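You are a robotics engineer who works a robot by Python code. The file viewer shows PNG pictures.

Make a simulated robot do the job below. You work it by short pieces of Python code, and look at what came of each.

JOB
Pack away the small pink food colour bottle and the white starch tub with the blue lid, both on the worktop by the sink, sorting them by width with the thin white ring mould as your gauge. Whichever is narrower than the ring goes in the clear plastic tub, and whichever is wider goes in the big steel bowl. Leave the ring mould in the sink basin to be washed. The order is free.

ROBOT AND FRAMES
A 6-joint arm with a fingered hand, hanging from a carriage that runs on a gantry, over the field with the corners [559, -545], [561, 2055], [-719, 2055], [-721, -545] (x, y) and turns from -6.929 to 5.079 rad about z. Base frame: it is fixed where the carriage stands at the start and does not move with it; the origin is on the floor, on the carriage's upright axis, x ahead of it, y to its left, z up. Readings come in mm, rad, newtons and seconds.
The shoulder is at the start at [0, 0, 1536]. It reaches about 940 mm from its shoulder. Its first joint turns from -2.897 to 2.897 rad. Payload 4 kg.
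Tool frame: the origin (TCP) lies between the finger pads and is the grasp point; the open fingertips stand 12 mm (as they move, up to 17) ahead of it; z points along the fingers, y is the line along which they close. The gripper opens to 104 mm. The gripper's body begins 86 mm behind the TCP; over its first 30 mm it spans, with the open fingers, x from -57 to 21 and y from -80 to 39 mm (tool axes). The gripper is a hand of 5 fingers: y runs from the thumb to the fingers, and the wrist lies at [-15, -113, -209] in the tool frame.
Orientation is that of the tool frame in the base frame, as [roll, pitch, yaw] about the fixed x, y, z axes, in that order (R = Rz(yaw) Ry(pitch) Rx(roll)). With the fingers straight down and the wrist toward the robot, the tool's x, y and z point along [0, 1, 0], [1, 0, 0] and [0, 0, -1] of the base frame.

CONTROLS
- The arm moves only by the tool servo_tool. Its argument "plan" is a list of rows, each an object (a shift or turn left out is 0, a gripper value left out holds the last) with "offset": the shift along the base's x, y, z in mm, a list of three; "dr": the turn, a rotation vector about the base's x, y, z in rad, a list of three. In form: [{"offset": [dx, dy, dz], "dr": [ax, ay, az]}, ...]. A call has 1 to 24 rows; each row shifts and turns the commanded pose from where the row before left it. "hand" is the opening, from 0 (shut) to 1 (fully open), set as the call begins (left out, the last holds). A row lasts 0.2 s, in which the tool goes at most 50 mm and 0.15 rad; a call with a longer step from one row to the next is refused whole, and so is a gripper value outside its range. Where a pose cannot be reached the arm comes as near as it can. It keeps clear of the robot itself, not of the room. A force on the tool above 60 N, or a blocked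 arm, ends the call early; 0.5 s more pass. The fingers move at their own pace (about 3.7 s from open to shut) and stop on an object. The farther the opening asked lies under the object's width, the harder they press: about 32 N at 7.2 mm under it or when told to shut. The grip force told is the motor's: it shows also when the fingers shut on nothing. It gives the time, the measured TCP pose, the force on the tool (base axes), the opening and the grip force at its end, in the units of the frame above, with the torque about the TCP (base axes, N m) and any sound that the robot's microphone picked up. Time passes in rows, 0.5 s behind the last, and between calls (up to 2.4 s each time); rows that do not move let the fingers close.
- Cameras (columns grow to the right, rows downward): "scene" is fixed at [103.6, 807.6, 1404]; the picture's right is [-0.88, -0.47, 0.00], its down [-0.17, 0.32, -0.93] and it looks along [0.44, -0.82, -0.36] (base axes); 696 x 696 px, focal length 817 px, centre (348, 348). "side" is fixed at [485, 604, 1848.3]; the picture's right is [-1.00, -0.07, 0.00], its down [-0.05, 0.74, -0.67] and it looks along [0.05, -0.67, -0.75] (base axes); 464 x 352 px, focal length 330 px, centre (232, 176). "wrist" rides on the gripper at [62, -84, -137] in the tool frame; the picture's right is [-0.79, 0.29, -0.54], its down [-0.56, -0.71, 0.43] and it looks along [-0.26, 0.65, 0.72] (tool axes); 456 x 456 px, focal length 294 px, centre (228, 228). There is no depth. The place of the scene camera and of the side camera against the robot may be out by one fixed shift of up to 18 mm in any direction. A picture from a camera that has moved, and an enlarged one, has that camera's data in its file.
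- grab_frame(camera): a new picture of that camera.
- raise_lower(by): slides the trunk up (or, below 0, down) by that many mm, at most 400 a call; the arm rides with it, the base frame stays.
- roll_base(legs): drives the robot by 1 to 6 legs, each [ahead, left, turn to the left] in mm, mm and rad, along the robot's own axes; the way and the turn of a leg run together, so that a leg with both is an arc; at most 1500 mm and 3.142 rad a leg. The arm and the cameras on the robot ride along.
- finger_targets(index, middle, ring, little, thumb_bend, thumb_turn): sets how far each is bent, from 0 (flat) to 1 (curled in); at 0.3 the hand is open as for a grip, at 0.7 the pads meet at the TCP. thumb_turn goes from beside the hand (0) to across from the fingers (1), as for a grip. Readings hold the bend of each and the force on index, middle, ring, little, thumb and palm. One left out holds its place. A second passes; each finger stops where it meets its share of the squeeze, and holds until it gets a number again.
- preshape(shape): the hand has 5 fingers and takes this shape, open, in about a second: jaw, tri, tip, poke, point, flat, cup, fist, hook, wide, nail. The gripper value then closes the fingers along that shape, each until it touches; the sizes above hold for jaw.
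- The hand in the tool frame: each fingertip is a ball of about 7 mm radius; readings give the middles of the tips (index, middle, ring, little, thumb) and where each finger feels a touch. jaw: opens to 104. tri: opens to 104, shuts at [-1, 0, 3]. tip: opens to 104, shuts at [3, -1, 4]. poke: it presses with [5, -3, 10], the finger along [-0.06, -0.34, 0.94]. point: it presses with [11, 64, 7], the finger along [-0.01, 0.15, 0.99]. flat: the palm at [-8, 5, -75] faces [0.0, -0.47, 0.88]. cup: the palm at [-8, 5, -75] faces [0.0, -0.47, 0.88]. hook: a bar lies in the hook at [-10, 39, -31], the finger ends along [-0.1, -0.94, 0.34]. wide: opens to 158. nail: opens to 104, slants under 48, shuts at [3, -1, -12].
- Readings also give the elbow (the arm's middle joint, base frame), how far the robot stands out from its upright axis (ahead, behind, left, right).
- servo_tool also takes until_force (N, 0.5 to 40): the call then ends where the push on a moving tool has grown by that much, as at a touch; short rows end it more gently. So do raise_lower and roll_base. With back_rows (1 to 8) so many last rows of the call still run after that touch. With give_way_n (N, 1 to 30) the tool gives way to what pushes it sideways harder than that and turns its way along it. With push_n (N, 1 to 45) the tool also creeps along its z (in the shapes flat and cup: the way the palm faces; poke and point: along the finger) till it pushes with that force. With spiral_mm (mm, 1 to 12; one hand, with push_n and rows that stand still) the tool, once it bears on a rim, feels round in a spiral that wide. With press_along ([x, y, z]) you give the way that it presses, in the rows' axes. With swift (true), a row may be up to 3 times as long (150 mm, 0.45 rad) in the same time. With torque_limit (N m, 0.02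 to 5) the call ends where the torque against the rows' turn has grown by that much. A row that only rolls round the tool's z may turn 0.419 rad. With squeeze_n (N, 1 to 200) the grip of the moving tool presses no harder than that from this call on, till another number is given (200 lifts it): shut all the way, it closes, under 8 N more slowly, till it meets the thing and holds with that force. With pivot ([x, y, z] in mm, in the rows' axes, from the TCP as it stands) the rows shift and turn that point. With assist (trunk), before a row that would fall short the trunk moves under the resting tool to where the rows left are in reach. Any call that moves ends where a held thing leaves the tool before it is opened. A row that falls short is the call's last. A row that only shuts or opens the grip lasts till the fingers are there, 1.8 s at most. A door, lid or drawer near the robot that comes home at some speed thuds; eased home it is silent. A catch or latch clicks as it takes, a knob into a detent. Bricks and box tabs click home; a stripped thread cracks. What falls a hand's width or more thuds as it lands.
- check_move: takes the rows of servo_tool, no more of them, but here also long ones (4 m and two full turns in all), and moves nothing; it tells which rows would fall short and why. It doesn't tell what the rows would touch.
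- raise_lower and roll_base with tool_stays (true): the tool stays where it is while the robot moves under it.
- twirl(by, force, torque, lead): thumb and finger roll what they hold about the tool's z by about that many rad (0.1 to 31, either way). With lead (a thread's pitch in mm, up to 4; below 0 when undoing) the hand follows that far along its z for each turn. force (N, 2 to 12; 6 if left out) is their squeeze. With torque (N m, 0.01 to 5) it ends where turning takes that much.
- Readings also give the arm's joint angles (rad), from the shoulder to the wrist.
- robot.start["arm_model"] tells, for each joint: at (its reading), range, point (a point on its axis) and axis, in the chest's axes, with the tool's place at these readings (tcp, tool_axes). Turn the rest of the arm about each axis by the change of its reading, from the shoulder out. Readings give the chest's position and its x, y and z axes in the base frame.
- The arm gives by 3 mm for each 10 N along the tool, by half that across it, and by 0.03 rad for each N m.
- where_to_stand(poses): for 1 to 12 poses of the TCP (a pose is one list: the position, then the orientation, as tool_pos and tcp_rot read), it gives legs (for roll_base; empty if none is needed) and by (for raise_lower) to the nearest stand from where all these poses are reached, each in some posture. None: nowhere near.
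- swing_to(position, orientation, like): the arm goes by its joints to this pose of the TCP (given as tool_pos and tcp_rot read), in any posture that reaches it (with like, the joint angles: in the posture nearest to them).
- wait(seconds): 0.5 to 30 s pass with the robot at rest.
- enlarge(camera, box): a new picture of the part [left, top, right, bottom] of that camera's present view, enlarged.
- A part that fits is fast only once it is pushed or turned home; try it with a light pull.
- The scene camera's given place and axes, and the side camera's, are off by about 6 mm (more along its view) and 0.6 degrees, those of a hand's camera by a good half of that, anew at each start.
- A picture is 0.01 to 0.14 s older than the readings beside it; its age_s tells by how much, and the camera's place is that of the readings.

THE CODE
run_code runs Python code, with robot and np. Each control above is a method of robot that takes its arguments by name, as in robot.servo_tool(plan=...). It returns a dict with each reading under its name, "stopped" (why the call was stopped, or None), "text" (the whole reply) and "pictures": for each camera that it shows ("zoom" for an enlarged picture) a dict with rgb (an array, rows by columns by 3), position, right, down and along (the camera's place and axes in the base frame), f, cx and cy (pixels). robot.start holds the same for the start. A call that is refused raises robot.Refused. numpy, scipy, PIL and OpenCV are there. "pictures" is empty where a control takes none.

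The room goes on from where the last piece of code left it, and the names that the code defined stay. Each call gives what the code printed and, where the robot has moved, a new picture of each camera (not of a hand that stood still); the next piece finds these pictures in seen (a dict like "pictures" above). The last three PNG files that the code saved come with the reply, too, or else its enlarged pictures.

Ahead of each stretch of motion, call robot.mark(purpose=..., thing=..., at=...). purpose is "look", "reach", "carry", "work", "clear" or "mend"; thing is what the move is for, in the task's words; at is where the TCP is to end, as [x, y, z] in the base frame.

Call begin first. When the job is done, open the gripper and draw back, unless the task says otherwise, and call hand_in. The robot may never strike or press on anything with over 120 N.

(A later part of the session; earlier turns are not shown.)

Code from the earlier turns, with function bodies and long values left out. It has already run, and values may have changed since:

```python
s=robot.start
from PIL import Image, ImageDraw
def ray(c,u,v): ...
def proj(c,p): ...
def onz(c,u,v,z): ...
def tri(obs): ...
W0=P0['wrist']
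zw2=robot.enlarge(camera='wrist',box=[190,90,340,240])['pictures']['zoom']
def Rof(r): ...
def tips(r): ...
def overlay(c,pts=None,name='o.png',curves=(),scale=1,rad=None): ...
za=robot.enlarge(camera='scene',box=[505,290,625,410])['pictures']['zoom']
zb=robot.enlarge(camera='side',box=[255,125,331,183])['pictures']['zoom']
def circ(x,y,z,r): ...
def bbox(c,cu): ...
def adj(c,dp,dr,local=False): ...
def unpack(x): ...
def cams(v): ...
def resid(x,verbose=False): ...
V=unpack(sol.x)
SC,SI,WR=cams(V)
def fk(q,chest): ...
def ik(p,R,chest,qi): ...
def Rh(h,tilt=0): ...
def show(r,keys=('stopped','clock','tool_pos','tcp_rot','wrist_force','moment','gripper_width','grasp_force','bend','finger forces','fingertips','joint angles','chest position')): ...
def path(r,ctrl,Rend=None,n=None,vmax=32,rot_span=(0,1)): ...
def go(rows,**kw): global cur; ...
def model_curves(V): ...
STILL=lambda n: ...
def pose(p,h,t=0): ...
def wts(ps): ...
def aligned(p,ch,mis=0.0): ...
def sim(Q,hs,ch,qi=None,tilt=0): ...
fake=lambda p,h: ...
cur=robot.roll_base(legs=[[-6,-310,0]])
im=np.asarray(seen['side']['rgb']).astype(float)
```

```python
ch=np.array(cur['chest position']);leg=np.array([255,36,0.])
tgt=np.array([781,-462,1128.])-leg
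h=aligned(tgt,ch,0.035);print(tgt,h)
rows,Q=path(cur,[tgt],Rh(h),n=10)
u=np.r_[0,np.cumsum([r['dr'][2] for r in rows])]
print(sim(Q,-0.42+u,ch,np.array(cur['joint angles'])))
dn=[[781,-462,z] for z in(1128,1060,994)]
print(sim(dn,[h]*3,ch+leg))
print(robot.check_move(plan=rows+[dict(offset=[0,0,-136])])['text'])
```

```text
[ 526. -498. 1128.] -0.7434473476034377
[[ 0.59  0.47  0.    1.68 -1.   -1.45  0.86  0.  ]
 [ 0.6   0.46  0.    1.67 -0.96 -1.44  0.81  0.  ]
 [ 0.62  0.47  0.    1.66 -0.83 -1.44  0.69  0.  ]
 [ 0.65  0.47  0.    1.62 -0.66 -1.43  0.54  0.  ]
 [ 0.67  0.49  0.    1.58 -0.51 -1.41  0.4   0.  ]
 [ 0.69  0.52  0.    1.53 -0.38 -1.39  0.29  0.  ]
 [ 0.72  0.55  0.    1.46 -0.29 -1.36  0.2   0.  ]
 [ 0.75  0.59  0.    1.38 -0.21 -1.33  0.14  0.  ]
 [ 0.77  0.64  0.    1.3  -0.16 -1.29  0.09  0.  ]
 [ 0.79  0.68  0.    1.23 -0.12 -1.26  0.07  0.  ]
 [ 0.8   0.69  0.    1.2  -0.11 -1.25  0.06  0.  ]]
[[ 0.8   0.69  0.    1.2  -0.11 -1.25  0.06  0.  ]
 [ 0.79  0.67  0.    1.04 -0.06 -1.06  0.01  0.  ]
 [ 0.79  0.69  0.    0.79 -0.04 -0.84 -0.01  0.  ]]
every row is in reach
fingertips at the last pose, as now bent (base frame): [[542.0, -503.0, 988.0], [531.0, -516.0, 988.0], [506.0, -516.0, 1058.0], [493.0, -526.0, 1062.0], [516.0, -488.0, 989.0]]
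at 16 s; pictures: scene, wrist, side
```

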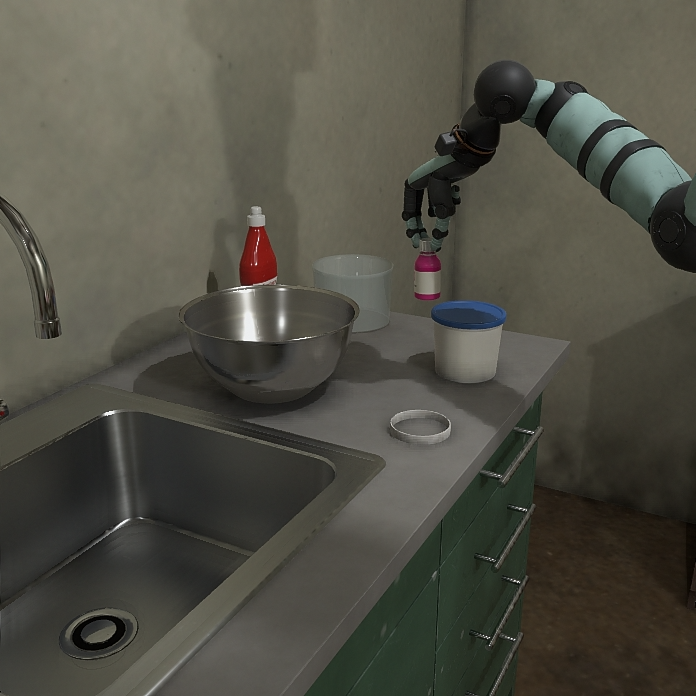

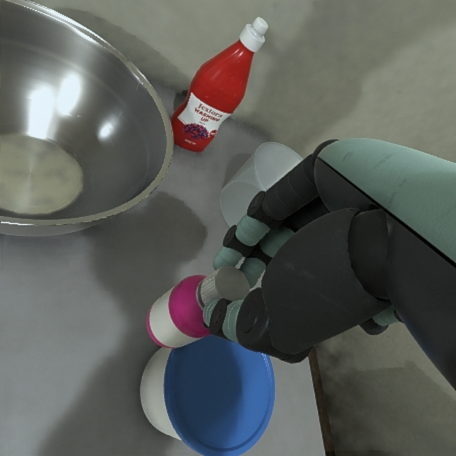

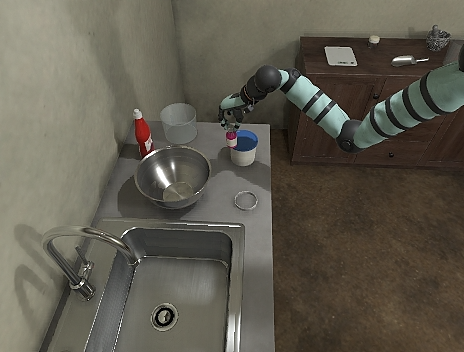

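```python
robot.mark(purpose='carry',thing='small pink food colour bottle',at=[781,-462,996])
go(rows)
if cur['stopped'] is None:
    cur=robot.roll_base(legs=[[255,36,0]]);print(cur['text'])
zf=robot.enlarge(camera='scene',box=[270,160,450,340])['pictures']['zoom']
overlay(SC(zf),tips(cur),'b.png',model_curves(V),rad=7)
W3=robot.grab_frame(camera='wrist')['pictures']['wrist'];R3=cur
overlay(WR(W3),tips(cur),'a.png',model_curves(V)[6:],scale=2,rad=7)
```

```text
stopped None
clock 18.1
tool_pos [526.6, -498.6, 1127.8]
tcp_rot [-3.14, -0.003, 0.83]
wrist_force [-0.6, 0.4, -0.3]
moment [0.02, -0.05, 0.0]
gripper_width 13.5
grasp_force 11.6
bend [0.64, 0.65, 1.0, 1.0, 0.64, 1.0]
finger forces [7.9, 5.1, 0.1, 0.1, 11.6, 0.1]
fingertips [[7.1, 13.7, 4.2], [-10.4, 13.4, 3.7], [-26.9, -4.1, -66.1], [-43.2, -7.7, -69.7], [-0.3, -16.4, 3.1]]
joint angles [0.806, 0.698, 0.0, 1.187, -0.131, -1.241, 0.072]
chest position [16.5, -16.6, 1535.1]
touch [[5.0, 10.3, 3.7], [-7.5, 9.1, 4.9], None, None, [-0.2, -11.2, 3.8]]
joints allow a turn about the tool's z of [0.0, 0.0]
stops so far 3
clock: 20.2
tool_pos: [783.3, -463.8, 1127.6]
tcp_rot: [-3.14, -0.001, 0.83]
wrist_force: [-0.5, 0.0, -0.3]
moment: [0.02, 0.02, 0.0]
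gripper_width: 12.4
grasp_force: 12.5
shape: tri
bend: [0.64, 0.65, 1.0, 1.0, 0.65, 1.0]
finger forces: [9.0, 4.7, 0.0, 0.1, 12.2, 0.0]
fingertips: [[7.5, 15.6, 4.0], [-10.4, 13.4, 3.7], [-26.9, -4.1, -66.1], [-43.2, -7.7, -69.7], [1.5, -16.1, 3.2]]
touch: [[4.9, 11.1, 3.9], [-6.8, 8.8, 4.6], -, -, [-0.4, -10.3, 3.0]]
joint angles: [0.805, 0.698, 0.0, 1.189, -0.126, -1.241, 0.068]
elbow: [458.9, -175.3, 1273.2]
trunk travel left (down, up): [-567.0, 31.0]
robot x, y, heading: [272.0, 18.1, 0.002]
stands out: [552.0, 100.0, 100.0, 545.0]
chest position: [272.5, 18.9, 1536.9]
chest axes: [[1.0, 0.0, -0.0001], [0.0, 1.0, 0.0], [0.0001, 0.0, 1.0]]
stops so far: 3
at 20 s; pictures: scene, wrist, side, b.png, a.png
```

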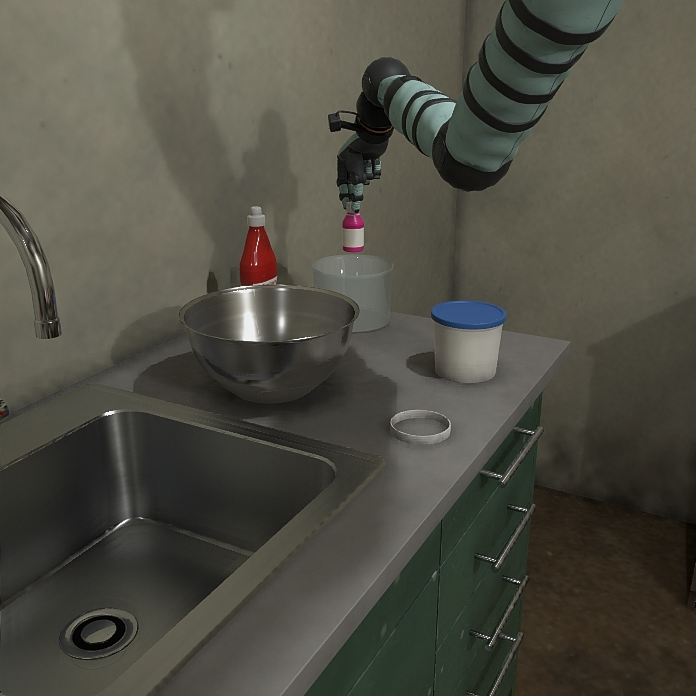

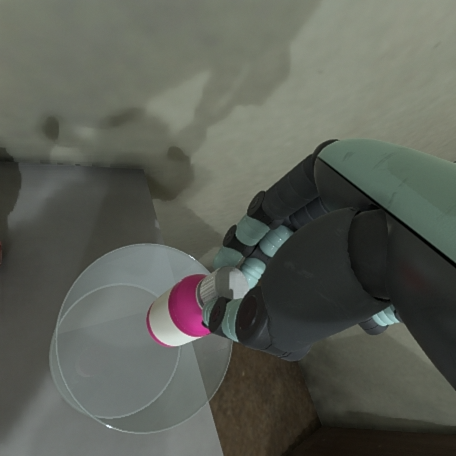

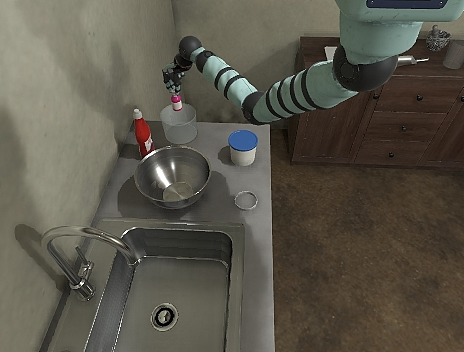

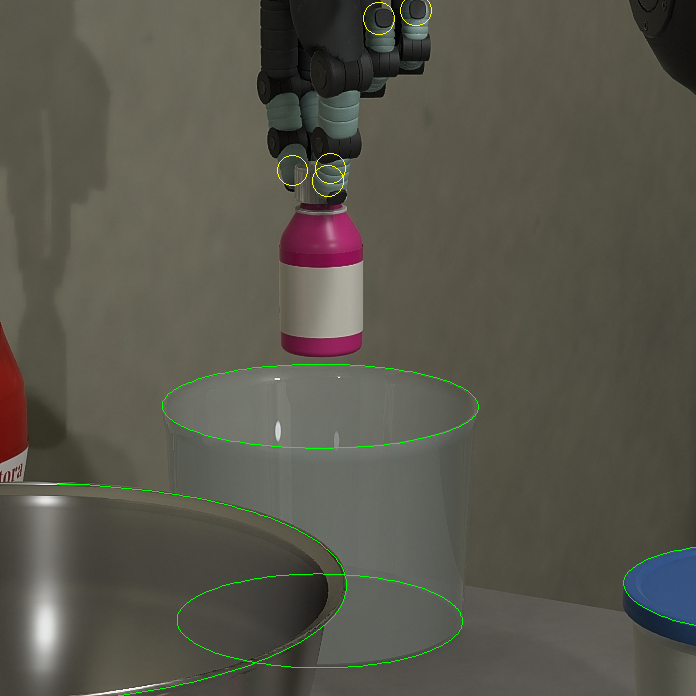

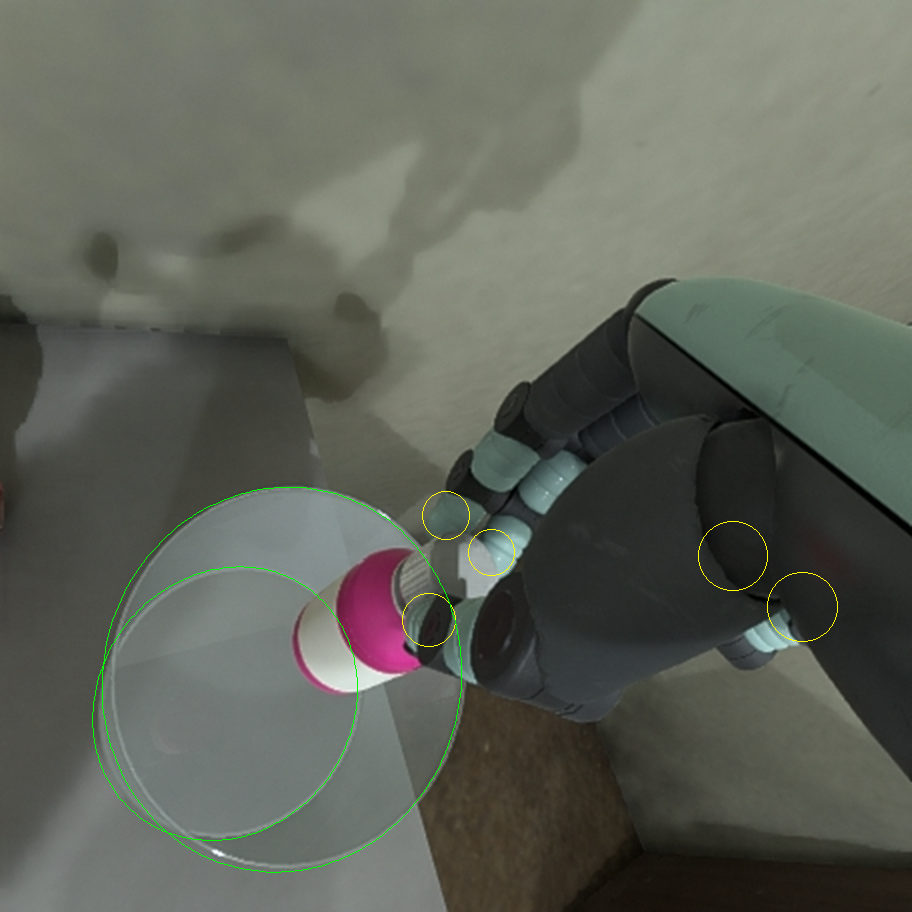

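```python
rows,Q=path(cur,[[783,-463,1003]],None,n=7)
go(rows)
if cur['stopped'] is None and cur['wrist_force'][2]<2:
    go([dict(offset=[0,0,-2.0])]*7,until_force=2.5)
print(cur['text'].splitlines()[-1])
zf=robot.enlarge(camera='scene',box=[290,220,410,340])['pictures']['zoom']
```

```text
stopped None
clock 22.1
tool_pos [782.7, -462.5, 1004.0]
tcp_rot [3.142, -0.001, 0.83]
wrist_force [-0.3, -0.7, -0.6]
moment [0.03, 0.02, -0.03]
gripper_width 13.6
grasp_force 12.1
bend [0.65, 0.64, 1.0, 1.0, 0.65, 1.0]
finger forces [8.7, 5.2, 0.1, 0.0, 12.3, 0.1]
fingertips [[6.4, 14.4, 3.7], [-10.4, 13.4, 3.7], [-26.9, -4.1, -66.1], [-43.2, -7.7, -69.7], [0.4, -16.4, 2.8]]
joint angles [0.794, 0.688, 0.0, 0.822, -0.054, -0.866, -0.002]
chest position [272.9, 19.0, 1536.9]
touch [[5.1, 9.8, 4.1], [-8.2, 9.6, 4.3], None, None, [-1.2, -10.6, 2.8]]
joints allow a turn about the tool's z of [0.698, -0.349]
stops so far 3
stopped stopped in row 5: the force on the tool changed by as much as was asked; the commanded pose now lies on the row's line, as far along as the tool got
clock 23.6
tool_pos [782.7, -461.9, 997.8]
tcp_rot [3.142, -0.001, 0.83]
wrist_force [0.3, -0.4, 0.9]
moment [0.05, 0.01, 0.02]
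gripper_width 14.8
grasp_force 11.5
bend [0.65, 0.65, 1.0, 1.0, 0.63, 1.0]
finger forces [7.9, 5.4, 0.1, 0.1, 12.0, 0.1]
fingertips [[6.4, 14.4, 3.7], [-9.9, 13.1, 4.2], [-26.9, -4.1, -66.1], [-43.2, -7.7, -69.7], [-0.7, -17.1, 3.2]]
joint angles [0.794, 0.695, 0.0, 0.791, -0.051, -0.841, -0.003]
chest position [273.0, 19.0, 1536.9]
touch [[4.6, 10.5, 4.7], [-8.1, 8.5, 4.1], None, None, [0.3, -11.1, 2.9]]
joints allow a turn about the tool's z of [0.698, -0.349]
stops so far 3
stopped in row 5 the force on the tool changed by as much as was asked; the commanded pose now lies on the row's line, as far along as the tool got
stopped in row 5: the force on the tool changed by as much as was asked; the commanded pose now lies on the row's line, as far along as the tool got
at 24 s; pictures: scene, wrist, side, 123_zoom.png
```

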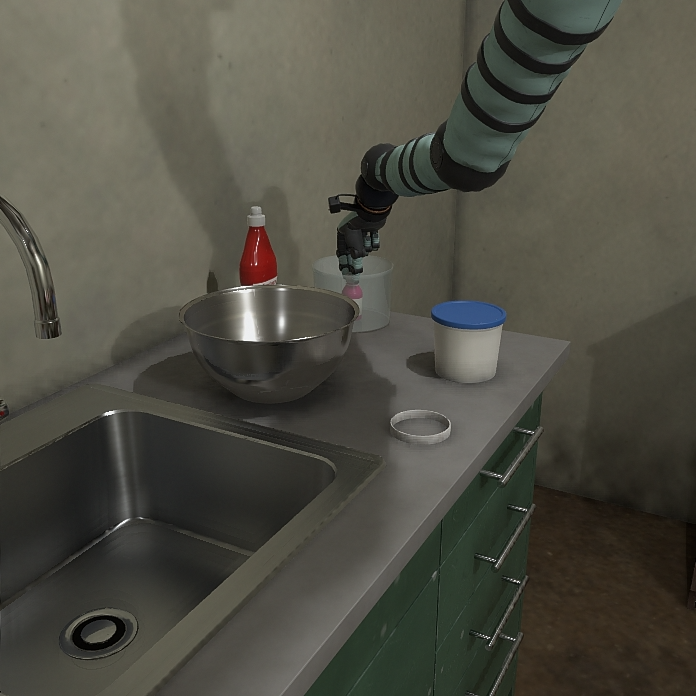

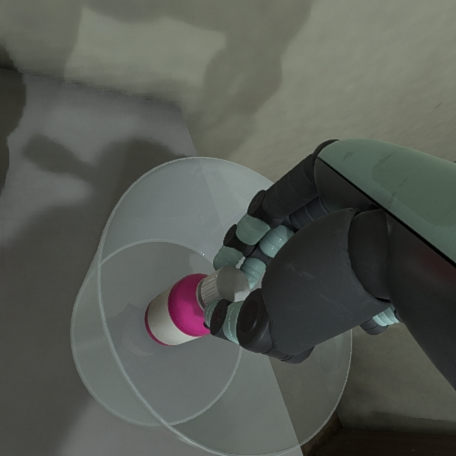

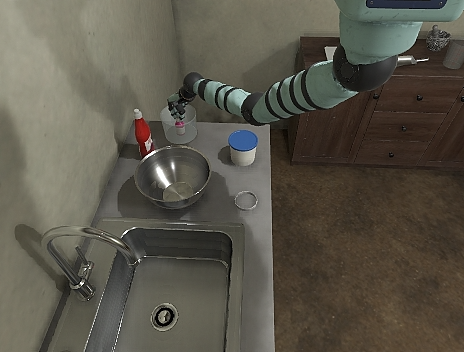

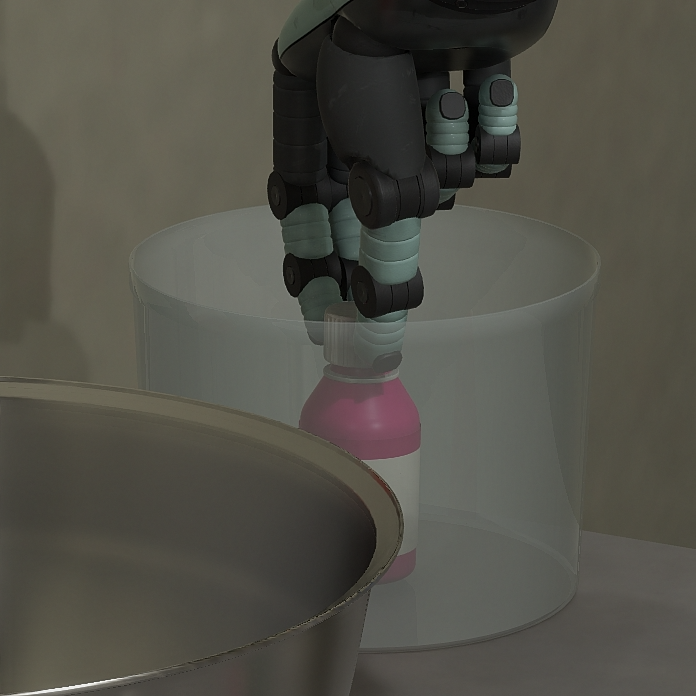

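```python
for ch in([100,90,1536],[70,60,1536],[80,110,1536],[110,160,1536]):
    ch=np.array(ch,float)
    a=[508,-327,1003];b=[739,-128,1140]
    h0=aligned(a,ch,0.03);h1=aligned(b,ch,0.03)
    rows,Q=path(fake(a,h0),[[508,-327,1080],[560,-282,1150],b],Rh(h1),n=16)
    hs=h0+np.r_[0,np.cumsum([r['dr'][2] for r in rows])]
    o=sim(Q,[aligned(p,ch,0.03) for p in Q],ch)
    c=[739,-128,1000];ob=sim([c],[aligned(c,ch)],ch)
    print(ch,round(h0,2),round(h1,2),'q5',o[:,4],'err',o[:,7].max().round(1),'\n   bowl',ob[0])
```

```text
[ 100.   90. 1536.] -0.79 -0.32 q5 [-0.07 -0.07 -0.08 -0.1  -0.15 -0.29 -0.64 -0.82 -0.83 -0.73 -0.58 -0.42
 -0.3  -0.22 -0.18 -0.15 -0.15] err 0.0 
   bowl [ 0.35  0.58  0.    1.01 -0.   -0.94  0.    0.  ]
[  70.   60. 1536.] -0.72 -0.27 q5 [-0.07 -0.07 -0.08 -0.1  -0.15 -0.28 -0.57 -0.69 -0.66 -0.54 -0.4  -0.29
 -0.21 -0.16 -0.13 -0.12 -0.11] err 0.0 
   bowl [ 0.3   0.66  0.    0.87 -0.   -0.88  0.    0.  ]
[  80.  110. 1536.] -0.79 -0.34 q5 [-0.06 -0.06 -0.07 -0.08 -0.11 -0.18 -0.3  -0.37 -0.37 -0.33 -0.27 -0.22
 -0.17 -0.14 -0.12 -0.11 -0.1 ] err 0.0 
   bowl [ 0.37  0.68  0.    0.82 -0.   -0.86  0.    0.  ]
[ 110.  160. 1536.] -0.88 -0.42 q5 [-0.05 -0.06 -0.06 -0.07 -0.1  -0.15 -0.23 -0.29 -0.31 -0.29 -0.26 -0.22
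 -0.18 -0.15 -0.13 -0.12 -0.12] err 0.0 
   bowl [ 0.45  0.64  0.    0.89 -0.   -0.89  0.    0.  ]
at 24 s; pictures: none, as the robot has not moved
```

```python
robot.mark(purpose='clear',thing='small pink food colour bottle',at=[671,-468,1055])
go(STILL(1),hand=0.42)
rows,Q=path(cur,[[783,-462,1062],[671,-468,1056]],Rh(-0.88),n=9)
print(Q)
```

```text
stopped None
clock 25.2
tool_pos [782.6, -461.8, 997.5]
tcp_rot [-3.14, -0.001, 0.83]
wrist_force [0.1, 0.0, -0.4]
moment [-0.01, 0.01, 0.02]
gripper_width 42.7
grasp_force 0.0
bend [0.53, 0.53, 0.95, 0.96, 0.54, 1.0]
finger forces [0.0, 0.0, 0.0, 0.0, 0.0, 0.1]
fingertips [[7.8, 29.4, 4.5], [-9.5, 29.1, 4.4], [-25.6, -6.3, -55.5], [-41.7, -10.4, -61.9], [-0.2, -30.1, 2.6]]
joint angles [0.794, 0.695, 0.0, 0.791, -0.052, -0.841, -0.003]
chest position [273.0, 19.0, 1536.9]
mean force [-0.07, -0.17, 0.16]
joints allow a turn about the tool's z of [0.698, -0.349]
stops so far 3
[[ 782.6  -461.8   997.5 ]
 [ 782.4  -461.83 1003.3 ]
 [ 779.12 -462.06 1018.38]
 [ 768.13 -462.71 1034.99]
 [ 751.38 -463.65 1046.1 ]
 [ 732.22 -464.7  1052.39]
 [ 712.28 -465.78 1055.49]
 [ 692.25 -466.86 1056.5 ]
 [ 676.79 -467.69 1056.27]
 [ 671.   -468.   1056.  ]]
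at 25 s; pictures: scene, wrist, side
```

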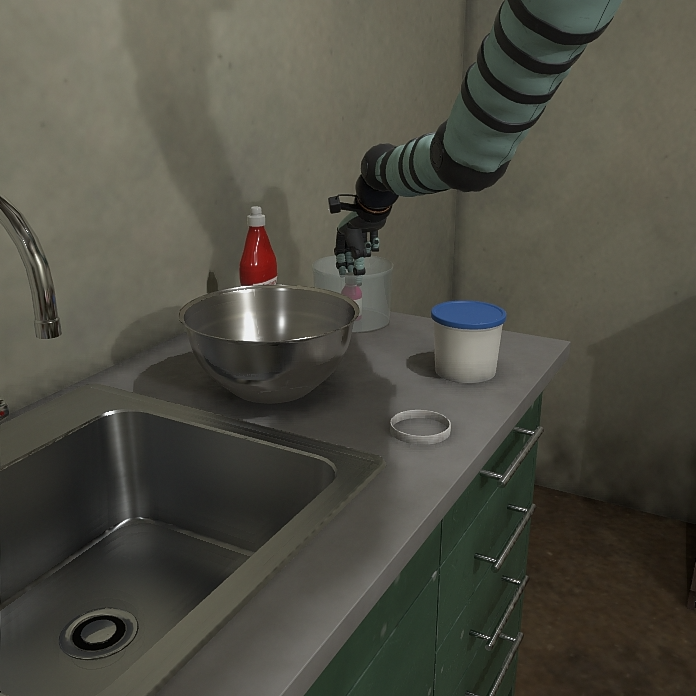

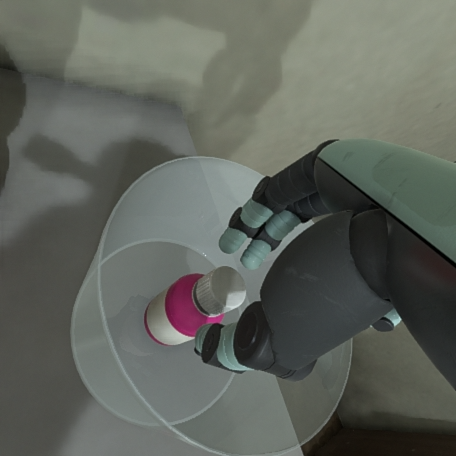

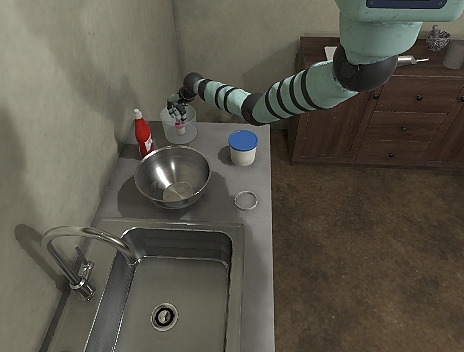

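```python
rows,Q=path(cur,[[783,-462,1055],[735,-465,1064],[671,-468,1052]],Rh(-0.88),n=9,rot_span=(0.2,1))
go(rows,hand=1.0)
robot.mark(purpose='reach',thing='white starch tub with the blue lid',at=[508,-327,1000])
if cur['stopped'] is None:
    cur=robot.roll_base(legs=[[-163,141,0]]);show(cur)
if cur['stopped'] is None:
    cur=robot.preshape(shape='wide');print(cur['text'])
zh=robot.enlarge(camera='scene',box=[380,200,570,390])['pictures']['zoom']
overlay(SC(zh),tips(cur),'b.png',model_curves(V)[3:5],rad=7)
W4=robot.grab_frame(camera='wrist')['pictures']['wrist'];R4=cur
overlay(WR(W4),tips(cur),'a.png',model_curves(V)[3:],scale=2,rad=7)
zi=robot.enlarge(camera='side',box=[195,90,301,170])['pictures']['zoom']
overlay(SI(zi),tips(cur),'c.png',model_curves(V)[3:5],scale=2,rad=7)
```

```text
stopped None
clock 27.5
tool_pos [670.4, -468.7, 1053.3]
tcp_rot [3.139, 0.001, 0.695]
wrist_force [0.4, -0.1, -0.5]
moment [0.0, -0.01, -0.01]
gripper_width 97.8
grasp_force 0.1
bend [0.3, 0.3, 0.95, 0.96, 0.34, 0.98]
finger forces [0.0, 0.0, 0.1, 0.0, 0.1, 0.0]
fingertips [[11.5, 58.4, 3.2], [-9.0, 59.0, 3.8], [-25.6, -6.3, -55.5], [-41.7, -10.4, -61.9], [-0.1, -60.1, 1.6]]
joint angles [0.935, 0.438, 0.0, 1.401, -0.096, -1.189, 0.042]
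chest position [273.0, 19.0, 1536.9]
joints allow a turn about the tool's z of [0.0, 0.0]
stops so far 3
stopped None
clock 29.4
tool_pos [507.9, -325.8, 1053.6]
tcp_rot [3.139, 0.001, 0.693]
wrist_force [0.4, 0.9, 0.7]
moment [-0.03, 0.03, 0.01]
gripper_width 97.8
grasp_force 0.0
bend [0.3, 0.3, 0.95, 0.96, 0.34, 0.98]
finger forces [0.0, 0.0, 0.0, 0.0, 0.0, 0.0]
fingertips [[11.5, 58.4, 3.2], [-9.0, 59.0, 3.8], [-25.6, -6.3, -55.5], [-41.7, -10.4, -61.9], [-0.1, -60.1, 1.6]]
joint angles [0.935, 0.438, 0.0, 1.401, -0.096, -1.189, 0.042]
chest position [111.5, 161.8, 1537.0]
stops so far 3
clock: 30.5
tool_pos: [507.5, -325.4, 1053.4]
tcp_rot: [3.139, 0.001, 0.693]
wrist_force: [0.2, -0.5, -0.6]
moment: [0.01, -0.02, -0.02]
gripper_width: 153.9
grasp_force: 0.0
shape: wide
bend: [0.12, 0.14, 0.17, 0.11, 0.0, 0.96]
finger forces: [0.0, 0.0, 0.0, 0.1, 0.1, 0.0]
fingertips: [[14.6, 86.3, -14.9], [-10.0, 85.9, -14.5], [-33.5, 78.6, -14.6], [-58.3, 69.5, -29.4], [0.4, -84.0, -13.7]]
joint angles: [0.935, 0.438, 0.0, 1.401, -0.098, -1.189, 0.042]
elbow: [225.9, 6.6, 1211.9]
trunk travel left (down, up): [-567.0, 31.0]
robot x, y, heading: [113.5, 162.9, -0.001]
stands out: [473.0, 99.0, 99.0, 589.0]
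chest position: [111.1, 162.2, 1537.0]
chest axes: [[1.0, -0.0017, 0.0], [0.0017, 1.0, 0.0], [0.0, 0.0, 1.0]]
stops so far: 3
at 30 s; pictures: scene, wrist, side, b.png, a.png, c.png
```

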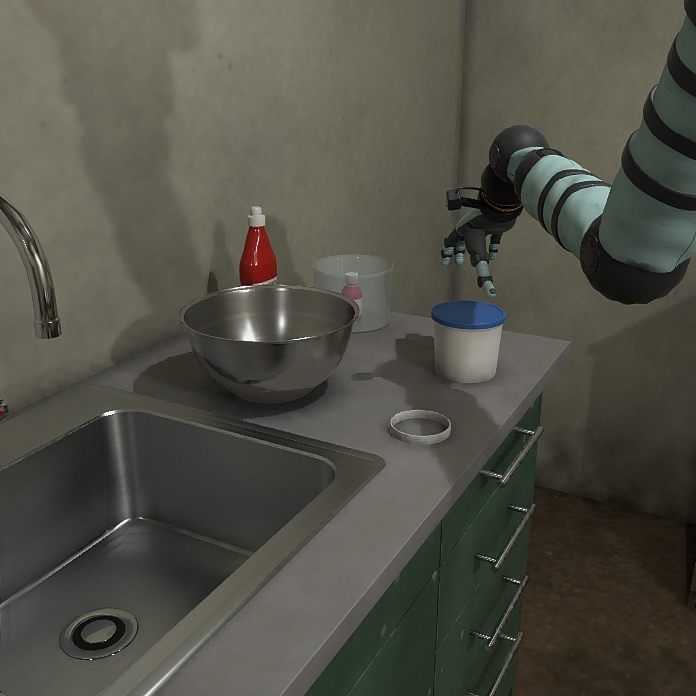

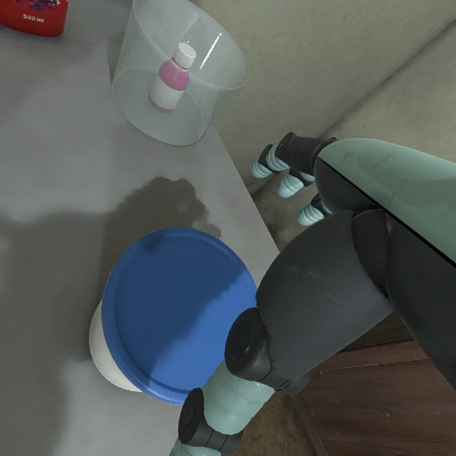

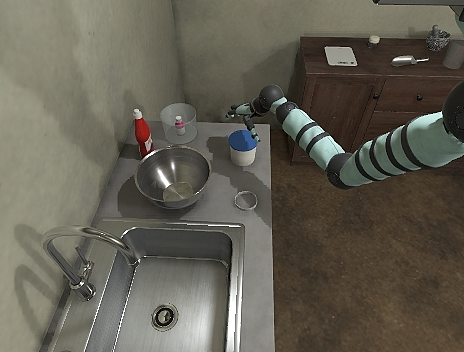

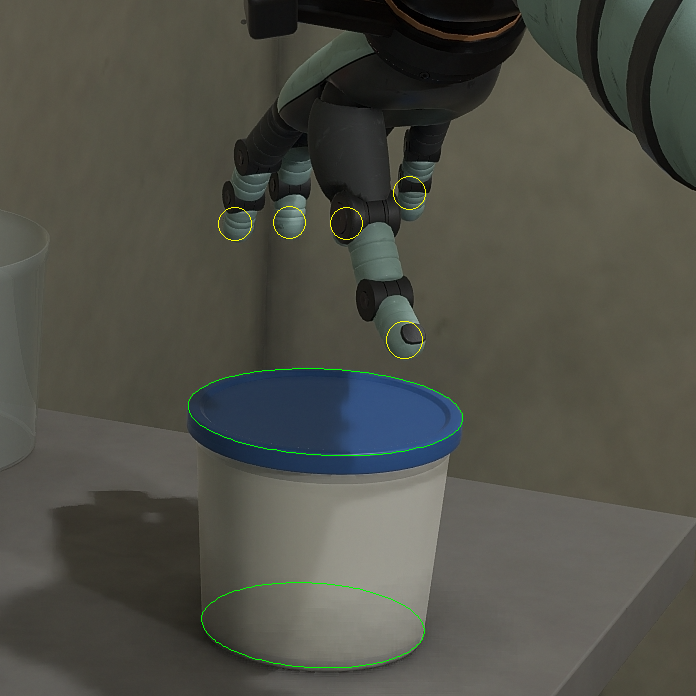

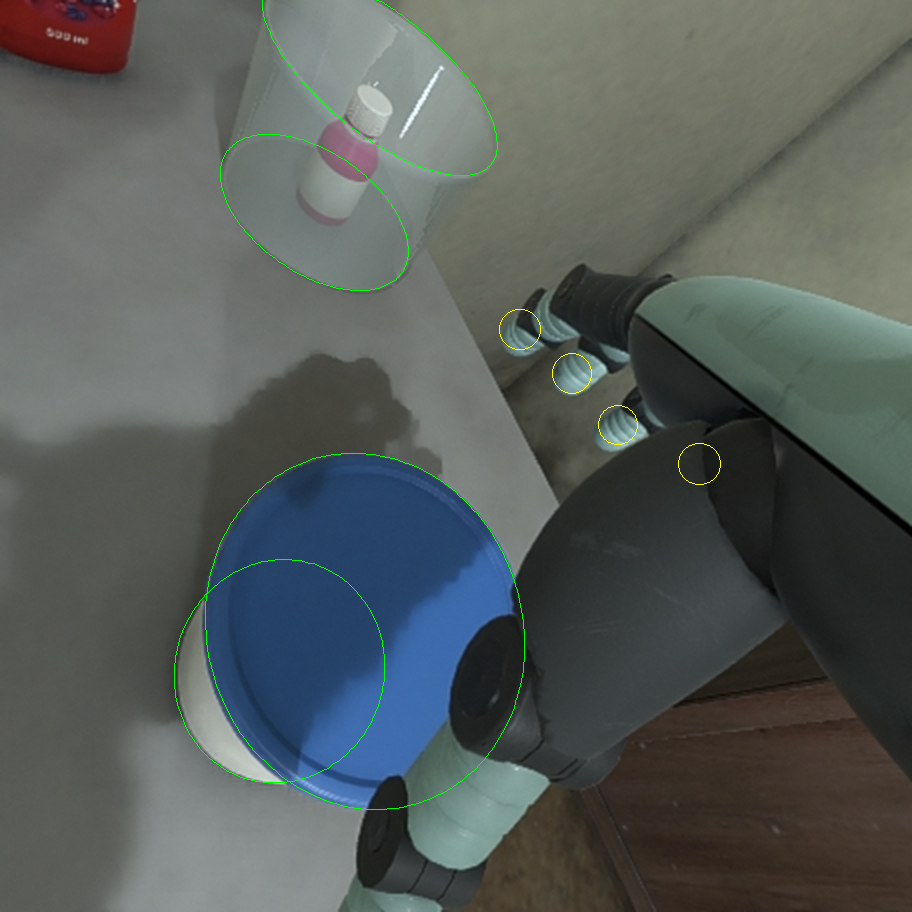

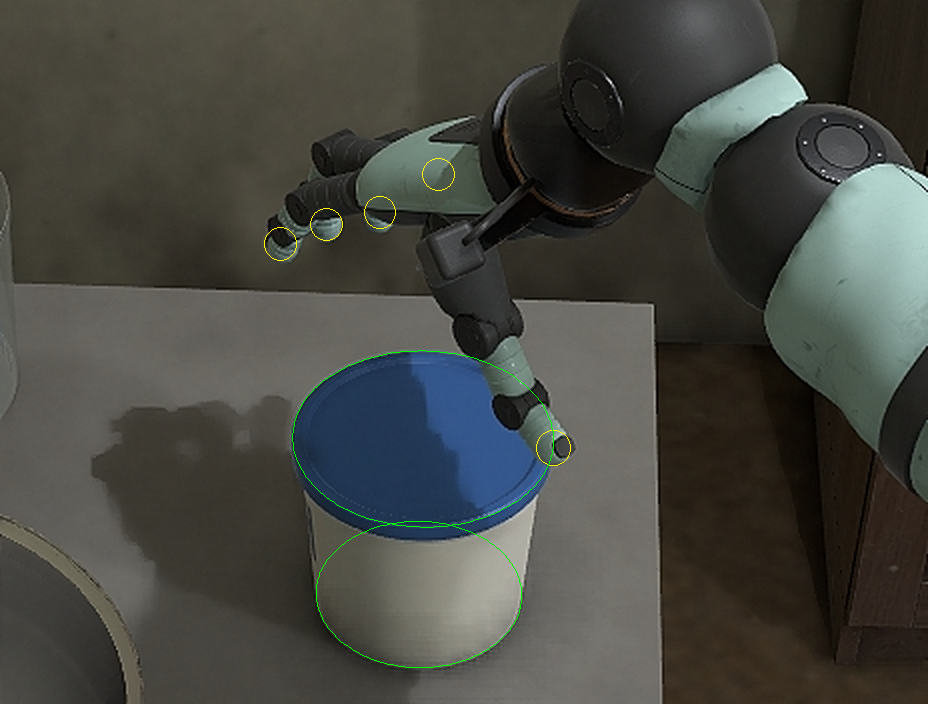

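```python
robot.mark(purpose='reach',thing='white starch tub with the blue lid',at=[514.7,-322,996])
rows,Q=path(cur,[[514.7,-322,1030],[514.7,-322,995.5]],Rh(-0.88),n=6)
go(rows,hand=0.88)
if cur['stopped'] is None and max(cur['finger forces'])<1:
    go(STILL(1),hand=0.0,squeeze_n=20)
    print(cur['text'].splitlines()[-1])
zh=robot.enlarge(camera='scene',box=[405,265,530,390])['pictures']['zoom']
zi=robot.enlarge(camera='side',box=[205,112,281,170])['pictures']['zoom']
```

```text
stopped None
clock 32.1
tool_pos [514.9, -323.3, 995.7]
tcp_rot [3.141, 0.001, 0.693]
wrist_force [0.7, 0.3, 0.2]
moment [0.04, 0.06, 0.0]
gripper_width 139.7
grasp_force 0.1
bend [0.19, 0.2, 0.18, 0.06, 0.0, 0.96]
finger forces [0.1, 0.0, 0.0, 0.0, 1.0, 0.0]
fingertips [[12.5, 76.6, -9.3], [-10.2, 76.9, -8.0], [-32.9, 76.3, -10.0], [-58.0, 71.2, -31.4], [-0.8, -77.9, -8.7]]
joint angles [0.913, 0.431, 0.0, 1.234, -0.042, -1.018, 0.007]
chest position [111.2, 162.1, 1537.1]
touch [None, None, None, None, [1.7, -56.8, -15.7]]
joints allow a turn about the tool's z of [1.047, -0.873]
stops so far 3
at 32 s; pictures: scene, wrist, side, 135_zoom.png, 136_zoom.png
```

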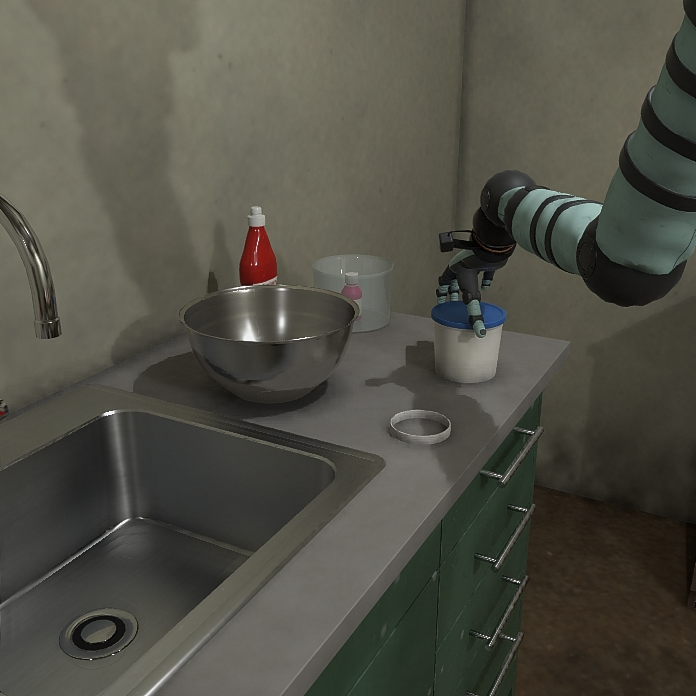

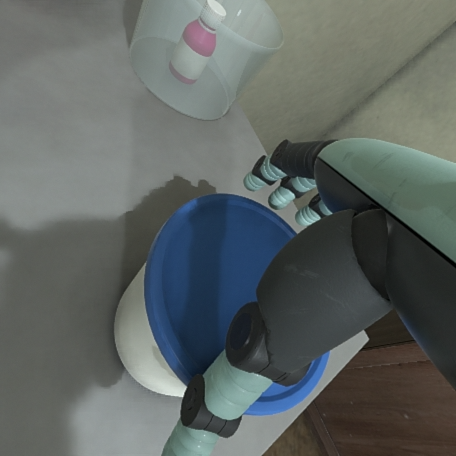

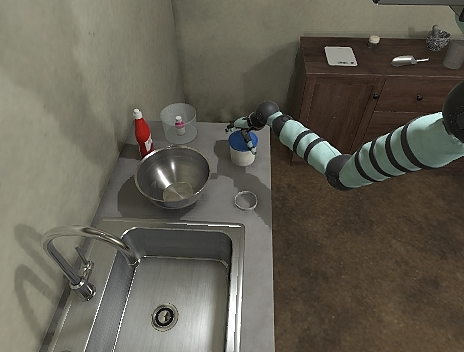

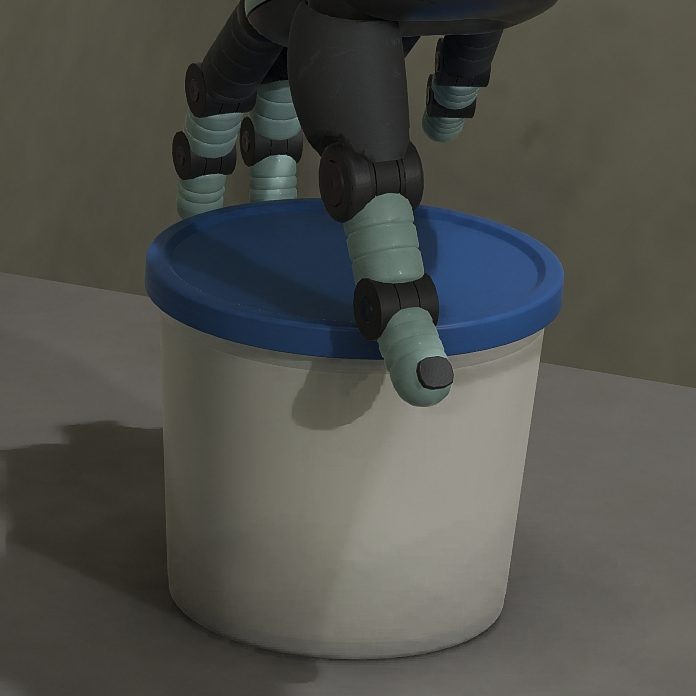

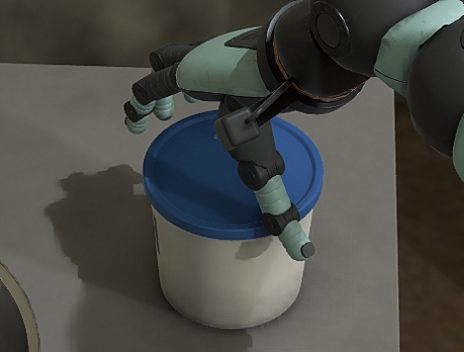

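```python
def tool(r,p): return Rof(r).T@(np.array(p)-np.array(r['tool_pos']))
W5=seen['wrist'];R5=cur
print('jaw open')
for n,o in dict(thIP=[(SC(za),588,452),(SI(zb),311,234.5),(WR(W0),197,377)],thMP=[(SC(za),552,318),(SI(zb),302,201),(WR(W0),243,331)],
   iDIP=[(SC(za),118,411),(SI(zb),133,245),(WR(zw2),156,326)],iPIP=[(SC(za),162,323),(SI(zb),151,218),(WR(zw2),218,283)],
   mDIP=[(SC(za),88,371),(SI(zb),109,219)],mPIP=[(SC(za),106,262),(SI(zb),116,187)]).items():
    p,e=tri(o);print(n,tool(s,p),e)
print('now')
for n,o in dict(thIP=[(SC(zh),367,311),(SI(zi),272,228),(WR(W5),189,402)],thMP=[(SC(zh),335,185),(SI(zi),248,177),(WR(W5),240,332)],
   iDIP=[(SC(zh),181,154),(SI(zi),129,113),(WR(W5),259,165)],iPIP=[(SC(zh),195,89),(SI(zi),139,94),(WR(W5),279,152)]).items():
    p,e=tri(o);print(n,tool(cur,p),e)
print('lid centre',tool(cur,[508.5,-327.3,1009.8]))
overlay(WR(W5),tips(cur),'a.png',model_curves(V)[3:],scale=2,rad=7)
```

```text
jaw open
thIP [ 10.25 -53.02 -20.  ] [0.1, 0.2, 0.2]
thMP [ 14.46 -42.52 -51.62] [0.2, 0.3, 0.5]
iDIP [ 18.33  51.81 -12.63] [0.4, 0.4, 0.2]
iPIP [ 19.13  43.44 -36.77] [0.3, 0.4, 0.2]
mDIP [ -2.08  65.65 -13.13] [0.2, 0.2]
mPIP [ -1.58  63.66 -41.18] [0.1, 0.1]
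now
thIP [ 10.17 -62.48 -21.45] [0.7, 1.5, 1.5]
thMP [ 14.45 -43.67 -50.72] [0.2, 1.1, 1.2]
iDIP [ 19.15  73.34 -23.15] [0.8, 1.8, 1.9]
iPIP [ 19.42  61.73 -46.25] [0.7, 1.3, 1.6]
lid centre [ -7.49  -1.   -14.09]
at 32 s; pictures: a.png
```

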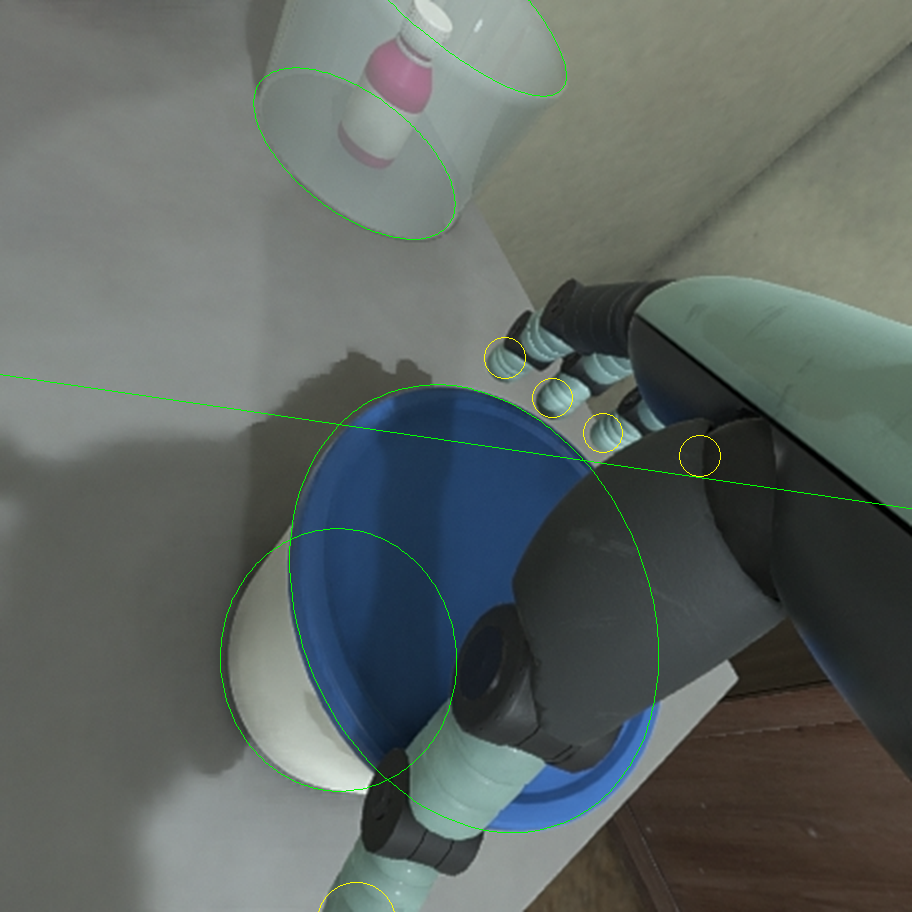

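```python
R=Rh(-0.88)
tgt=np.array([508.5,-327.3,1009.8])-R@np.array([-8,11.5,-17.5]);print(tgt)
robot.mark(purpose='reach',thing='white starch tub with the blue lid',at=[float(x) for x in tgt])
mid=tgt.copy();mid[:2]=0.7*tgt[:2]+0.3*np.array(cur['tool_pos'][:2]);mid[2]=995.7
rows,Q=path(cur,[mid,tgt],None,n=3)
go(rows)
go(STILL(1),hand=0.0,squeeze_n=20)
print(cur['text'].splitlines()[-1])
zh=robot.enlarge(camera='scene',box=[405,265,530,390])['pictures']['zoom']
zi=robot.enlarge(camera='side',box=[205,112,281,170])['pictures']['zoom']
```

```text
[ 507.34 -313.34  992.3 ]
stopped None
clock 33.1
tool_pos [507.3, -313.8, 991.7]
tcp_rot [3.139, 0.001, 0.693]
wrist_force [0.0, -0.2, 0.0]
moment [-0.02, 0.01, 0.03]
gripper_width 139.7
grasp_force 0.0
bend [0.19, 0.2, 0.18, 0.06, 0.01, 0.96]
finger forces [0.1, 0.0, 0.1, 0.0, 0.0, 0.0]
fingertips [[12.5, 76.6, -9.3], [-10.2, 76.9, -8.0], [-32.9, 76.3, -10.0], [-58.0, 71.2, -31.4], [-0.8, -77.9, -8.7]]
joint angles [0.911, 0.391, 0.0, 1.286, -0.042, -1.026, 0.007]
chest position [111.1, 162.2, 1537.0]
joints allow a turn about the tool's z of [1.222, -1.047]
stops so far 3
stopped None
clock 35.2
tool_pos [507.9, -312.5, 992.7]
tcp_rot [3.141, 0.0, 0.694]
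wrist_force [0.2, -0.2, 1.8]
moment [0.15, 0.07, -0.02]
gripper_width 115.6
grasp_force 19.4
bend [0.3, 0.3, 0.29, 0.31, 0.38, 0.97]
finger forces [6.9, 11.6, 3.8, 0.1, 21.8, 0.1]
fingertips [[11.0, 61.2, -1.4], [-9.8, 59.8, 2.8], [-30.4, 61.5, -1.2], [-54.9, 54.2, -19.1], [1.3, -58.9, 0.1]]
joint angles [0.913, 0.393, 0.0, 1.286, -0.044, -1.033, 0.009]
chest position [111.2, 162.1, 1537.0]
mean force [-0.13, -0.13, 0.6]
touch [[9.7, 55.8, -19.0], [-9.0, 58.2, -4.7], [-28.3, 56.9, -18.7], None, [0.3, -54.1, -14.4]]
joints allow a turn about the tool's z of [1.222, -1.047]
stops so far 3
stops so far: 3
at 35 s; pictures: scene, wrist, side, 140_zoom.png, 141_zoom.png
```

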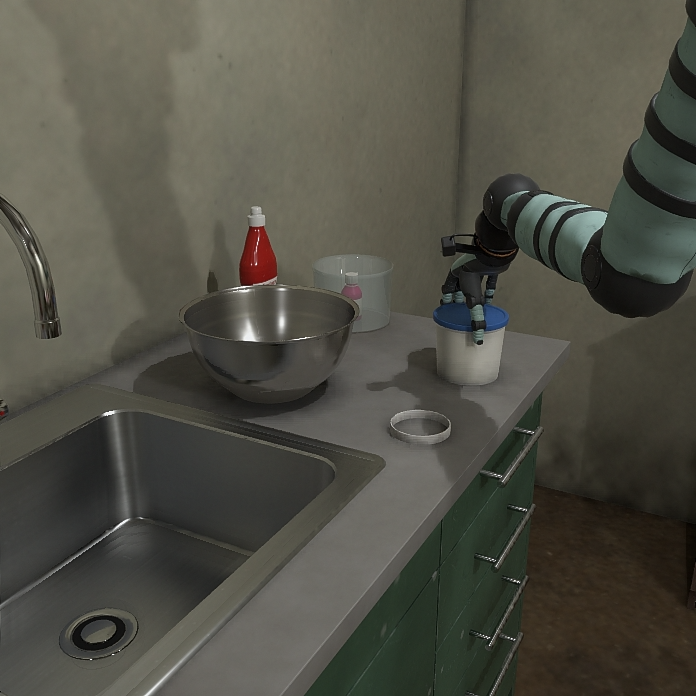

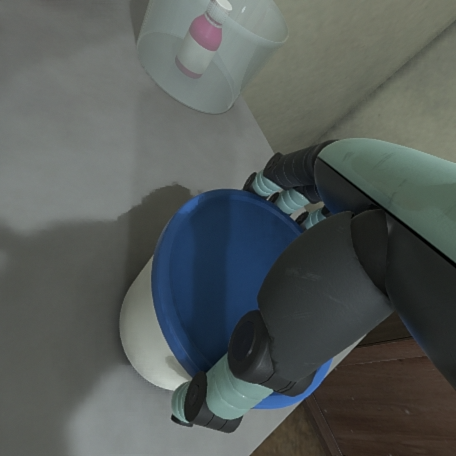

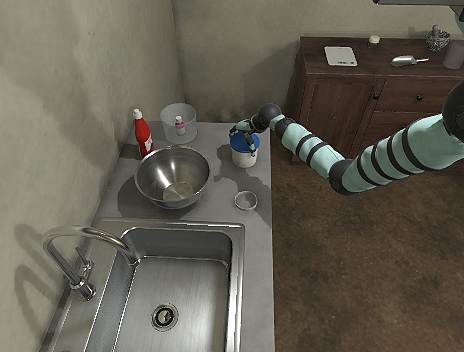

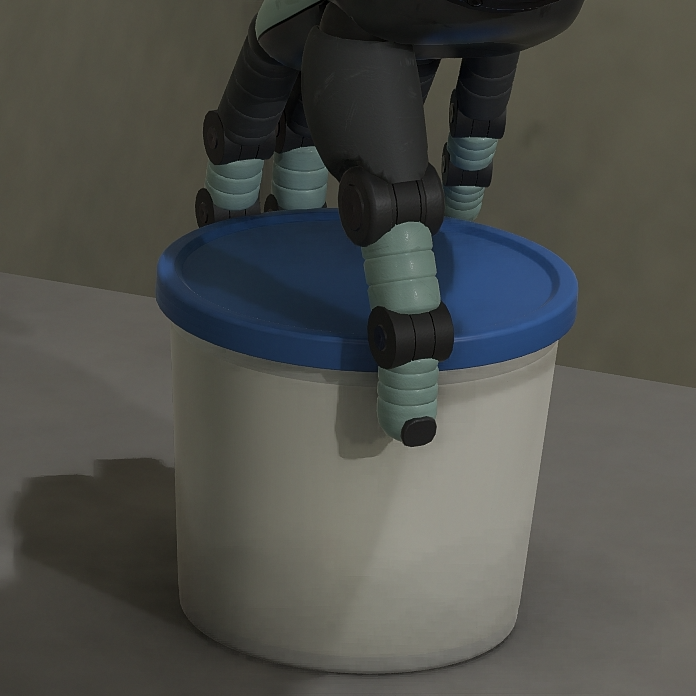

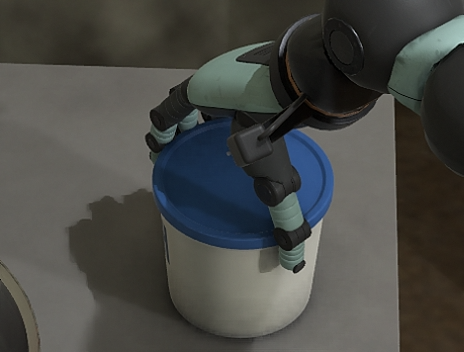

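```python
ch=np.array(cur['chest position'])
hB=aligned([739,-128],ch,0.03)+0.012
off=np.array([-8,2,0.])
pB=np.array([739,-128,1140.])-Rh(hB)@off;print(pB,hB)
robot.mark(purpose='carry',thing='white starch tub with the blue lid',at=[float(pB[0]),float(pB[1]),997.0])
W6=seen['wrist'];R6=cur
go([dict(offset=[0,0,d]) for d in(3,7,10,10,6)])
print(cur['text'].splitlines()[-1])
zh=robot.enlarge(camera='scene',box=[400,250,540,390])['pictures']['zoom']
```

```text
[ 740.38 -119.87 1140.  ] -0.4125532144394446
stopped None
clock 36.9
tool_pos [506.7, -314.5, 1027.8]
tcp_rot [3.138, -0.001, 0.693]
wrist_force [0.2, -0.4, -2.1]
moment [0.03, -0.01, 0.02]
gripper_width 102.1
grasp_force 19.9
bend [0.28, 0.28, 0.28, 0.31, 0.37, 0.97]
finger forces [9.0, 16.9, 7.7, 0.0, 31.2, 0.1]
fingertips [[12.0, 64.5, -1.9], [-10.0, 62.6, 3.0], [-31.6, 61.8, -1.3], [-54.9, 54.2, -19.1], [1.6, -57.9, 2.2]]
joint angles [0.915, 0.396, 0.0, 1.386, -0.056, -1.134, 0.021]
chest position [111.1, 162.2, 1537.0]
touch [[11.7, 60.0, -19.1], [-8.4, 61.1, -6.7], [-29.9, 58.1, -18.5], None, [0.4, -52.0, -15.7]]
joints allow a turn about the tool's z of [1.222, -1.047]
stops so far 3
stops so far: 3
at 37 s; pictures: scene, wrist, side, 144_zoom.png
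```

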